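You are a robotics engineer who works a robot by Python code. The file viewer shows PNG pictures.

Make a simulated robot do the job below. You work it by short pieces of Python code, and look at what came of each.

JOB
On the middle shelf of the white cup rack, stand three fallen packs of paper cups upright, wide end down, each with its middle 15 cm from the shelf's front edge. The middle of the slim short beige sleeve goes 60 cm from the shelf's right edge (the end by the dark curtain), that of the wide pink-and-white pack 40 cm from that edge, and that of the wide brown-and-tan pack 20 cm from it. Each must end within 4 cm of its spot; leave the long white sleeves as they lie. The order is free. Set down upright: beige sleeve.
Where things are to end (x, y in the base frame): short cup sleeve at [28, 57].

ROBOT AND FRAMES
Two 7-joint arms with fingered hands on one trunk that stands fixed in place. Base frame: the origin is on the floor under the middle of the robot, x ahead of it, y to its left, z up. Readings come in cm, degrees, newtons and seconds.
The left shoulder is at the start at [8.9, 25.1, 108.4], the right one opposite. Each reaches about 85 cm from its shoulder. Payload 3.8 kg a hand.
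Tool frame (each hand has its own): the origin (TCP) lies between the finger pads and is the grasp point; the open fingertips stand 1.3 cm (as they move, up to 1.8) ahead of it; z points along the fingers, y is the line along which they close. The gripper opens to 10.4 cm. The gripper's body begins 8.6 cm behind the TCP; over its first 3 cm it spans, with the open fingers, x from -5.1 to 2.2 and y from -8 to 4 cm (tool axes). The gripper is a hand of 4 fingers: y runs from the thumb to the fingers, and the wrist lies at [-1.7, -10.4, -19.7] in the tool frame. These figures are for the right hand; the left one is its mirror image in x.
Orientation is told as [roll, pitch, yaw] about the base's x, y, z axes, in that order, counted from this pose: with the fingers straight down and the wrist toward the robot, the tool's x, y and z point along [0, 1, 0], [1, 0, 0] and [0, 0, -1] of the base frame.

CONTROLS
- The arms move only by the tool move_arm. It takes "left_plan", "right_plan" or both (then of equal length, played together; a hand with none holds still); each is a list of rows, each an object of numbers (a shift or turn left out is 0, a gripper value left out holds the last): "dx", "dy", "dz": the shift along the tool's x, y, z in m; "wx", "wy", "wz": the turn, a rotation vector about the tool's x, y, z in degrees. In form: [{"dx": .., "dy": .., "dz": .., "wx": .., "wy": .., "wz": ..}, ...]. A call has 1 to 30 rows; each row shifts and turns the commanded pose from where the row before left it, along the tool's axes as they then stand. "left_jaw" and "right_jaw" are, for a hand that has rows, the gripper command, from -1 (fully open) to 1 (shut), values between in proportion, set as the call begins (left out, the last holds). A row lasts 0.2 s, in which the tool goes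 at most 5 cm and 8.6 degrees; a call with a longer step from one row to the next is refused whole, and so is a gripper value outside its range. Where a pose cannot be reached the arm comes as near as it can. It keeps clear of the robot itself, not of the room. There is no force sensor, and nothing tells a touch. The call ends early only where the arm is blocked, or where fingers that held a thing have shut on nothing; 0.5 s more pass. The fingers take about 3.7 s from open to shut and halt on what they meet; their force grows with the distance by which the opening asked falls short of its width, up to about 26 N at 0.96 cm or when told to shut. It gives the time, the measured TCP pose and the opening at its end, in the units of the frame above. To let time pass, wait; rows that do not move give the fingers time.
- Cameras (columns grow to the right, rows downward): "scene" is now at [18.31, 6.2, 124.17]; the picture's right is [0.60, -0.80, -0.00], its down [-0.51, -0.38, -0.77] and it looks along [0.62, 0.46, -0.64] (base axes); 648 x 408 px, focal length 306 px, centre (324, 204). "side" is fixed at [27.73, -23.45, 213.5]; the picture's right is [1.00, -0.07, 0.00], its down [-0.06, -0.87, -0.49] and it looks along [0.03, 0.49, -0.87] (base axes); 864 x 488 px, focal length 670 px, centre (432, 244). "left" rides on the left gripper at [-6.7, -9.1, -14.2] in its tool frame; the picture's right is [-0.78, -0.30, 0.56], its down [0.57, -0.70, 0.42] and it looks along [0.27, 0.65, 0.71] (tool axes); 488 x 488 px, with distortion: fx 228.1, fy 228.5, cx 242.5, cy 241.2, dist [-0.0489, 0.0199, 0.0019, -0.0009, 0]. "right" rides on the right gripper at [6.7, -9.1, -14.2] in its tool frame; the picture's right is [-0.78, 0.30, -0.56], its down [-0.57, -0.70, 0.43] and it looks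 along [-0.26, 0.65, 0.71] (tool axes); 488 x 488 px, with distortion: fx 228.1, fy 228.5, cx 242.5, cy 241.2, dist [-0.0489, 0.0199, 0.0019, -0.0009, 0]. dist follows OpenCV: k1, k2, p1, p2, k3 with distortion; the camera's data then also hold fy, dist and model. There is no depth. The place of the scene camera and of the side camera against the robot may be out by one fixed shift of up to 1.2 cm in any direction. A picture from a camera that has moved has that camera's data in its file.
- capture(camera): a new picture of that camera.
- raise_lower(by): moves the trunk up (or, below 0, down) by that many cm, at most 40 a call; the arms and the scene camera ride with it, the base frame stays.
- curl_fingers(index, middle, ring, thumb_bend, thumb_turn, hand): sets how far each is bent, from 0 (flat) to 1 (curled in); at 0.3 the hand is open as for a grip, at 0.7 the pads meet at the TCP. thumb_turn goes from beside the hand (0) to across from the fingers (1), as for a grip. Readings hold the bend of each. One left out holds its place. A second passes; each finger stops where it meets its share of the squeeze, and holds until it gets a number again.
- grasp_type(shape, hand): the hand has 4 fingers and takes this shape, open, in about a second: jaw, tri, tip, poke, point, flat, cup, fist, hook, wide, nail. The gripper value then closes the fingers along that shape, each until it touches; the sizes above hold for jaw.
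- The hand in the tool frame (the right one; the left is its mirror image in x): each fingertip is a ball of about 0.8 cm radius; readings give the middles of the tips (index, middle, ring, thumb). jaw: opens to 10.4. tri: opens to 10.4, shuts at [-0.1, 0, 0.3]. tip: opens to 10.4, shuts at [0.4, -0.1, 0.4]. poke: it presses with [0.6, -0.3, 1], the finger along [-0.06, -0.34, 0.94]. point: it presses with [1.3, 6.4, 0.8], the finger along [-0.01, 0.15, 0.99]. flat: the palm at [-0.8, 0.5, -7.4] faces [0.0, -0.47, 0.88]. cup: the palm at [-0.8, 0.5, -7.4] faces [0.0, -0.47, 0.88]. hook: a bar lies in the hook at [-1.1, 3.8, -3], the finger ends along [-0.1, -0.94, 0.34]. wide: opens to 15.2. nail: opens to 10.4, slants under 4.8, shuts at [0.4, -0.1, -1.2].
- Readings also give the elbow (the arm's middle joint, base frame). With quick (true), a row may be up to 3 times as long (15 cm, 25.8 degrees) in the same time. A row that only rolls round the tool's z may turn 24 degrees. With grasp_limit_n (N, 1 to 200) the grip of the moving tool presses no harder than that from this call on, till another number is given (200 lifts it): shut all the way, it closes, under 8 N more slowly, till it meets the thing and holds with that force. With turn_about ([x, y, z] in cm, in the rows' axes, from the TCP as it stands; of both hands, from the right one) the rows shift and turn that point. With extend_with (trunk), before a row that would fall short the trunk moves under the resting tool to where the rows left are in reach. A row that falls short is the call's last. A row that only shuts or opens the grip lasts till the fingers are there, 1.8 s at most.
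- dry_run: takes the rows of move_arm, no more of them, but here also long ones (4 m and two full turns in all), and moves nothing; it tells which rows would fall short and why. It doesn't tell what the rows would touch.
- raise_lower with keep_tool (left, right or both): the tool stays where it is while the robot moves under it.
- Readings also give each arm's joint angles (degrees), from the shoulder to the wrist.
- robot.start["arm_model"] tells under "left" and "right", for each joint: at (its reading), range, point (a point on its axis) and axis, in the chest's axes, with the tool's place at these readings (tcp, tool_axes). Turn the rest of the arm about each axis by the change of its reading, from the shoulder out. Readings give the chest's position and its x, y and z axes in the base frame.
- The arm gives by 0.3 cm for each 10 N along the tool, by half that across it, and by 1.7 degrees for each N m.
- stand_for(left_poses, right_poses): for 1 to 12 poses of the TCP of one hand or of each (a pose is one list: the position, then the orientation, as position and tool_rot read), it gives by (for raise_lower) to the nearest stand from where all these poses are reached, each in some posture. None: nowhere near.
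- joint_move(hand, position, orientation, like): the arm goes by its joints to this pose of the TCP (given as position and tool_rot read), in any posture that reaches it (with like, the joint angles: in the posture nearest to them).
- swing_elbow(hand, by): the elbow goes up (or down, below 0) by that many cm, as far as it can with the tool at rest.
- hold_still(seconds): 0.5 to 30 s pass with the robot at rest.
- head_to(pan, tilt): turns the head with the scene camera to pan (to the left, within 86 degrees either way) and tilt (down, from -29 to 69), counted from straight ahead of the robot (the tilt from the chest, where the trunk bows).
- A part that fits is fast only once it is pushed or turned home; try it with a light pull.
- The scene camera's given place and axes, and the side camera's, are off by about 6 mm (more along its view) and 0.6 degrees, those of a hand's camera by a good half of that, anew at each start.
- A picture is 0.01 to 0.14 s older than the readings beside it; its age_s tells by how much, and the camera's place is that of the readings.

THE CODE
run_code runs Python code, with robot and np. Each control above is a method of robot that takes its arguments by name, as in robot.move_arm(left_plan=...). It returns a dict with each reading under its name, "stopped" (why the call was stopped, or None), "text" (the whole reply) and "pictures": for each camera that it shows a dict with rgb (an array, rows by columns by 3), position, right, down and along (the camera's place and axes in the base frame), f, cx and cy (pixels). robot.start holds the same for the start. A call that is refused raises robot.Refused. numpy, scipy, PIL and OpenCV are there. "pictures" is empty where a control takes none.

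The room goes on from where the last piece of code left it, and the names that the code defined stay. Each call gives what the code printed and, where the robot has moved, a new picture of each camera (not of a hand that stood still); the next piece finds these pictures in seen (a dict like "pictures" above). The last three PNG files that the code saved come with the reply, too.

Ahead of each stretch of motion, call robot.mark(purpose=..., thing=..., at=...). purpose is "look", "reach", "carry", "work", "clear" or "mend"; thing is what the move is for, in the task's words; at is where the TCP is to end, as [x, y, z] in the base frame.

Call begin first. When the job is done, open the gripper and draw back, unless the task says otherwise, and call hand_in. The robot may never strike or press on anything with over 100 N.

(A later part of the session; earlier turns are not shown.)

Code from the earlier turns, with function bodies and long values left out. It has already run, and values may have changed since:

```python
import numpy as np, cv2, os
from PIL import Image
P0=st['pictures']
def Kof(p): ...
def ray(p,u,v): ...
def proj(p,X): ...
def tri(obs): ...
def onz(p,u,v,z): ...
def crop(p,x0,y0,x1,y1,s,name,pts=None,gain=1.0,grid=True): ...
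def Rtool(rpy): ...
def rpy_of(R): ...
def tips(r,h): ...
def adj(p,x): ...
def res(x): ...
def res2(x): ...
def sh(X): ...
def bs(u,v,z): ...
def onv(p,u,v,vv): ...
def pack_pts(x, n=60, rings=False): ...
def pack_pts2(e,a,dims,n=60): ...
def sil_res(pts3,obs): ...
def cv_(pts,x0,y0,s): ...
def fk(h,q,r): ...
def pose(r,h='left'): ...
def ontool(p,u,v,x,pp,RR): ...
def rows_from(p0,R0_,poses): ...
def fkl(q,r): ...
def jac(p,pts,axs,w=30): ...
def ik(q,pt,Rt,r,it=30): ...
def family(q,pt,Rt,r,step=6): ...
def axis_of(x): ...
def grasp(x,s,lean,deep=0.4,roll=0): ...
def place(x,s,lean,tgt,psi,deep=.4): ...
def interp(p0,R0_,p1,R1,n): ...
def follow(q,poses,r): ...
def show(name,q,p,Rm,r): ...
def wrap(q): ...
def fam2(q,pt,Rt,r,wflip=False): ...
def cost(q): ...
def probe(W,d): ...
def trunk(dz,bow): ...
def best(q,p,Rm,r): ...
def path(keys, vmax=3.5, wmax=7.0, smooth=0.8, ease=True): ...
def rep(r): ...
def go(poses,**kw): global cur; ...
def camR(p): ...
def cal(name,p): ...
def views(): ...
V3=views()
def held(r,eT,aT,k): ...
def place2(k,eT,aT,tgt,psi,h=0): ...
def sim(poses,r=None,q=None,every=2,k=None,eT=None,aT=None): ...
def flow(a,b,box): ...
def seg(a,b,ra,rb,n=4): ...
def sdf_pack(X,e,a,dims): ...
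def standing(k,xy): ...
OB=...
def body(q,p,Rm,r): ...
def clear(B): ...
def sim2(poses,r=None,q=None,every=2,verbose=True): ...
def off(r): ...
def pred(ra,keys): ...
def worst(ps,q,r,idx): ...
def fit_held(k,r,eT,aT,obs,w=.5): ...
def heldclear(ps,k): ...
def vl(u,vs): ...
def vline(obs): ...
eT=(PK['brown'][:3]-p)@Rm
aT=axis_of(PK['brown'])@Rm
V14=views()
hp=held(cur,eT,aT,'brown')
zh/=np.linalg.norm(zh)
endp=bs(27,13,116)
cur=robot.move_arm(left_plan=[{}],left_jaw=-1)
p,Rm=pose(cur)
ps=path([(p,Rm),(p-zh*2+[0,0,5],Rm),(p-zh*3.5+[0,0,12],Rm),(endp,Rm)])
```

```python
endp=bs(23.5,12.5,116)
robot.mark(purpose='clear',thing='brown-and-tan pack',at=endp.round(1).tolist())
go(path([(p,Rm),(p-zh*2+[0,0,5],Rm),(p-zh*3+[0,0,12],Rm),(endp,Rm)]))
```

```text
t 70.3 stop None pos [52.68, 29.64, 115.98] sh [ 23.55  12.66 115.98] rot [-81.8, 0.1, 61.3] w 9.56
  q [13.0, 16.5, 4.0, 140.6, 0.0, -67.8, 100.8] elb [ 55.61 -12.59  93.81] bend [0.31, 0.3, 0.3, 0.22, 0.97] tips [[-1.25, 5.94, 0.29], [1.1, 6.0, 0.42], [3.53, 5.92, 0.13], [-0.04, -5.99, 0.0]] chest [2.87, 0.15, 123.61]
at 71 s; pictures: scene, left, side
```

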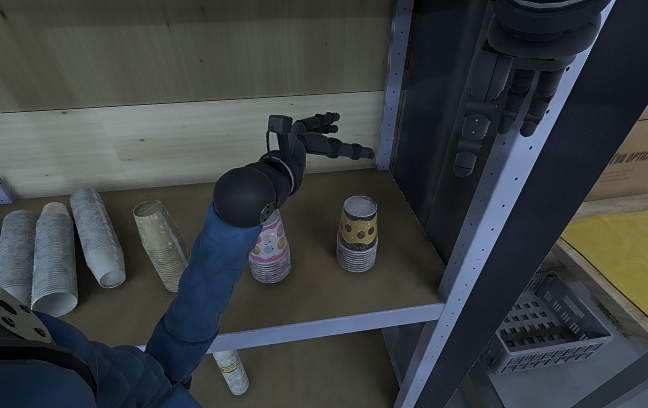

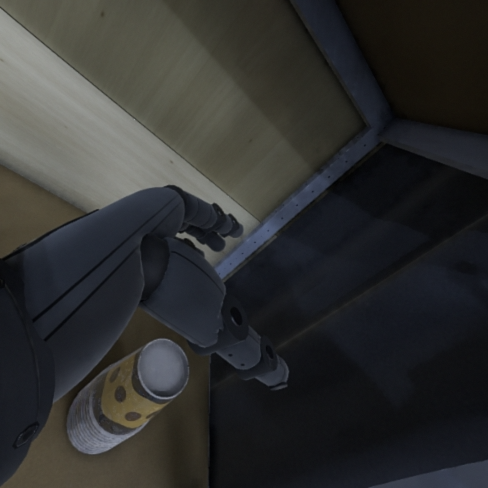

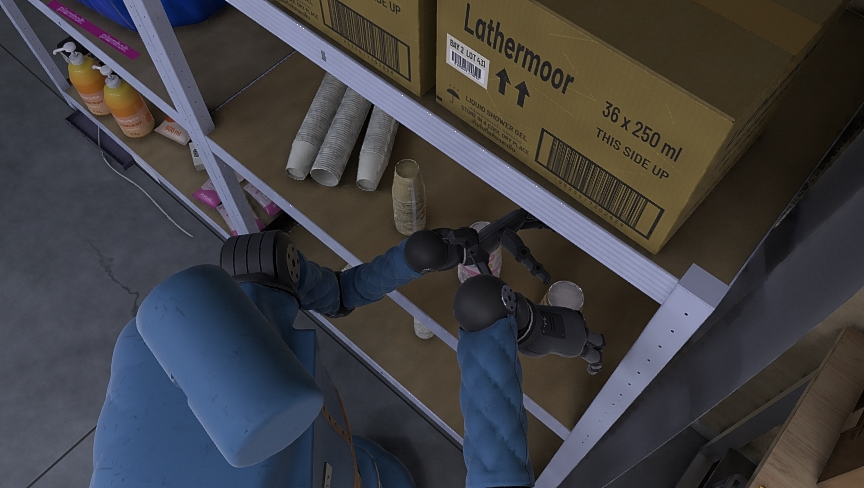

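```python
VF=views()
want=np.vstack([pack_pts2(*standing(k,bs(u,15,0))) for k,u in(('beige',60),('pink',40),('brown',20))])
crop(VF['scene'],0,160,460,380,3,'a.png',gain=1.6,pts=want,grid=False)
X=tri([(VF['scene'],148,208),(VF['side'],407,168)])[0];print('beige top',X,sh(X))
print('pink top',sh(tri([(V14['scene'],262,215),(V14['side'],483.5,236)])[0]))
print('brown top',sh(tri([(VF['scene'],360,206),(VF['side'],566,295),(VF['left'],163,368)])[0]))
a=np.hstack([V3['scene']['rgb'][180:330,0:140],VF['scene']['rgb'][180:330,0:140],P0['side']['rgb'][60:210,270:410],VF['side']['rgb'][60:210,270:410]])
Image.fromarray(a).resize((1400,375)).save('b.png')
H,A=body(np.array(cur['left_joint angles']),*pose(cur),cur);print(clear(H),clear(A))
```

```text
beige top [ 28.25  56.82 103.71] [ 60.04  14.62 103.71]
pink top [40.   14.86 99.01]
brown top [20.07 14.89 98.68]
{'beige': 23.8463769151613, 'white': 41.234241213291455, 'post': 16.61928732875877, 'pink': 13.801215360679148, 'brown': 12.979884258293186} {'beige': 18.872786489385362, 'white': 26.730563953557212, 'post': 31.084781243454046, 'pink': 16.98835853183004, 'brown': 25.79492033632959}
at 71 s; pictures: a.png, b.png
```

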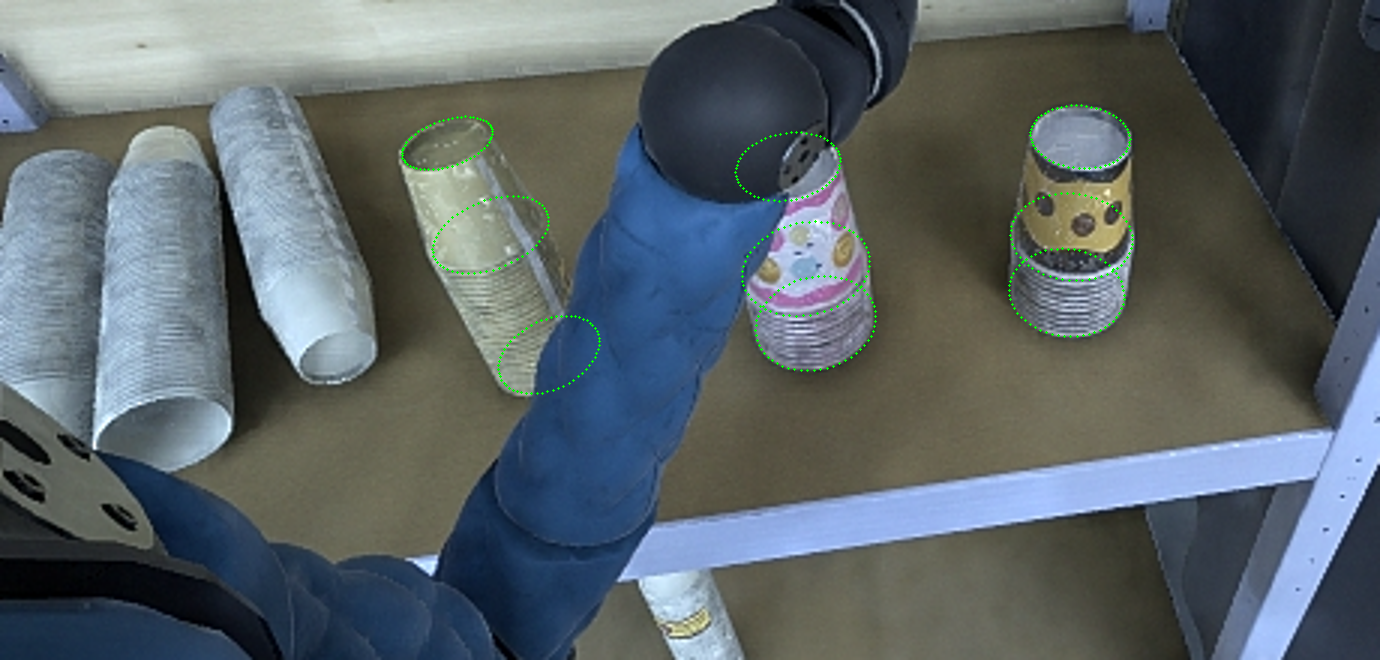

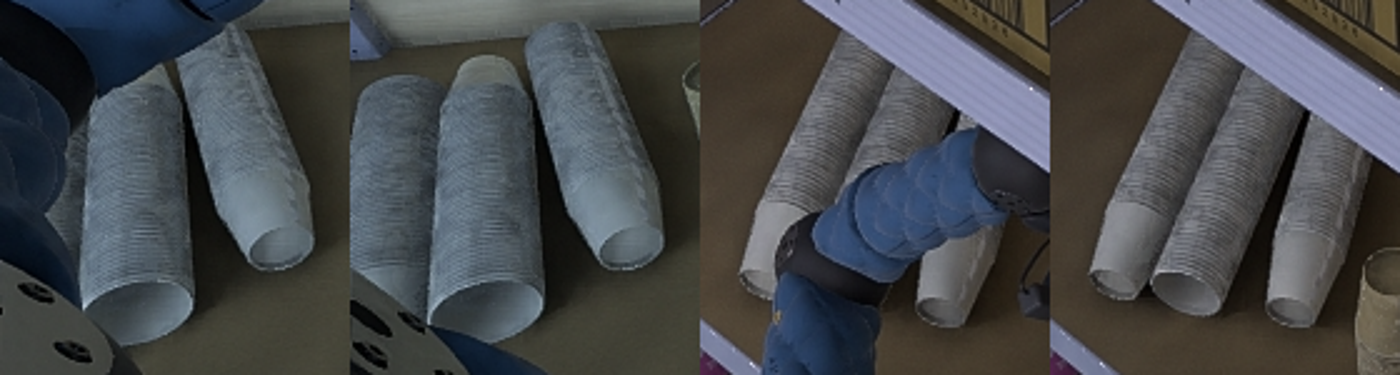

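Request:
hand_in()

```text
Handed in.
```

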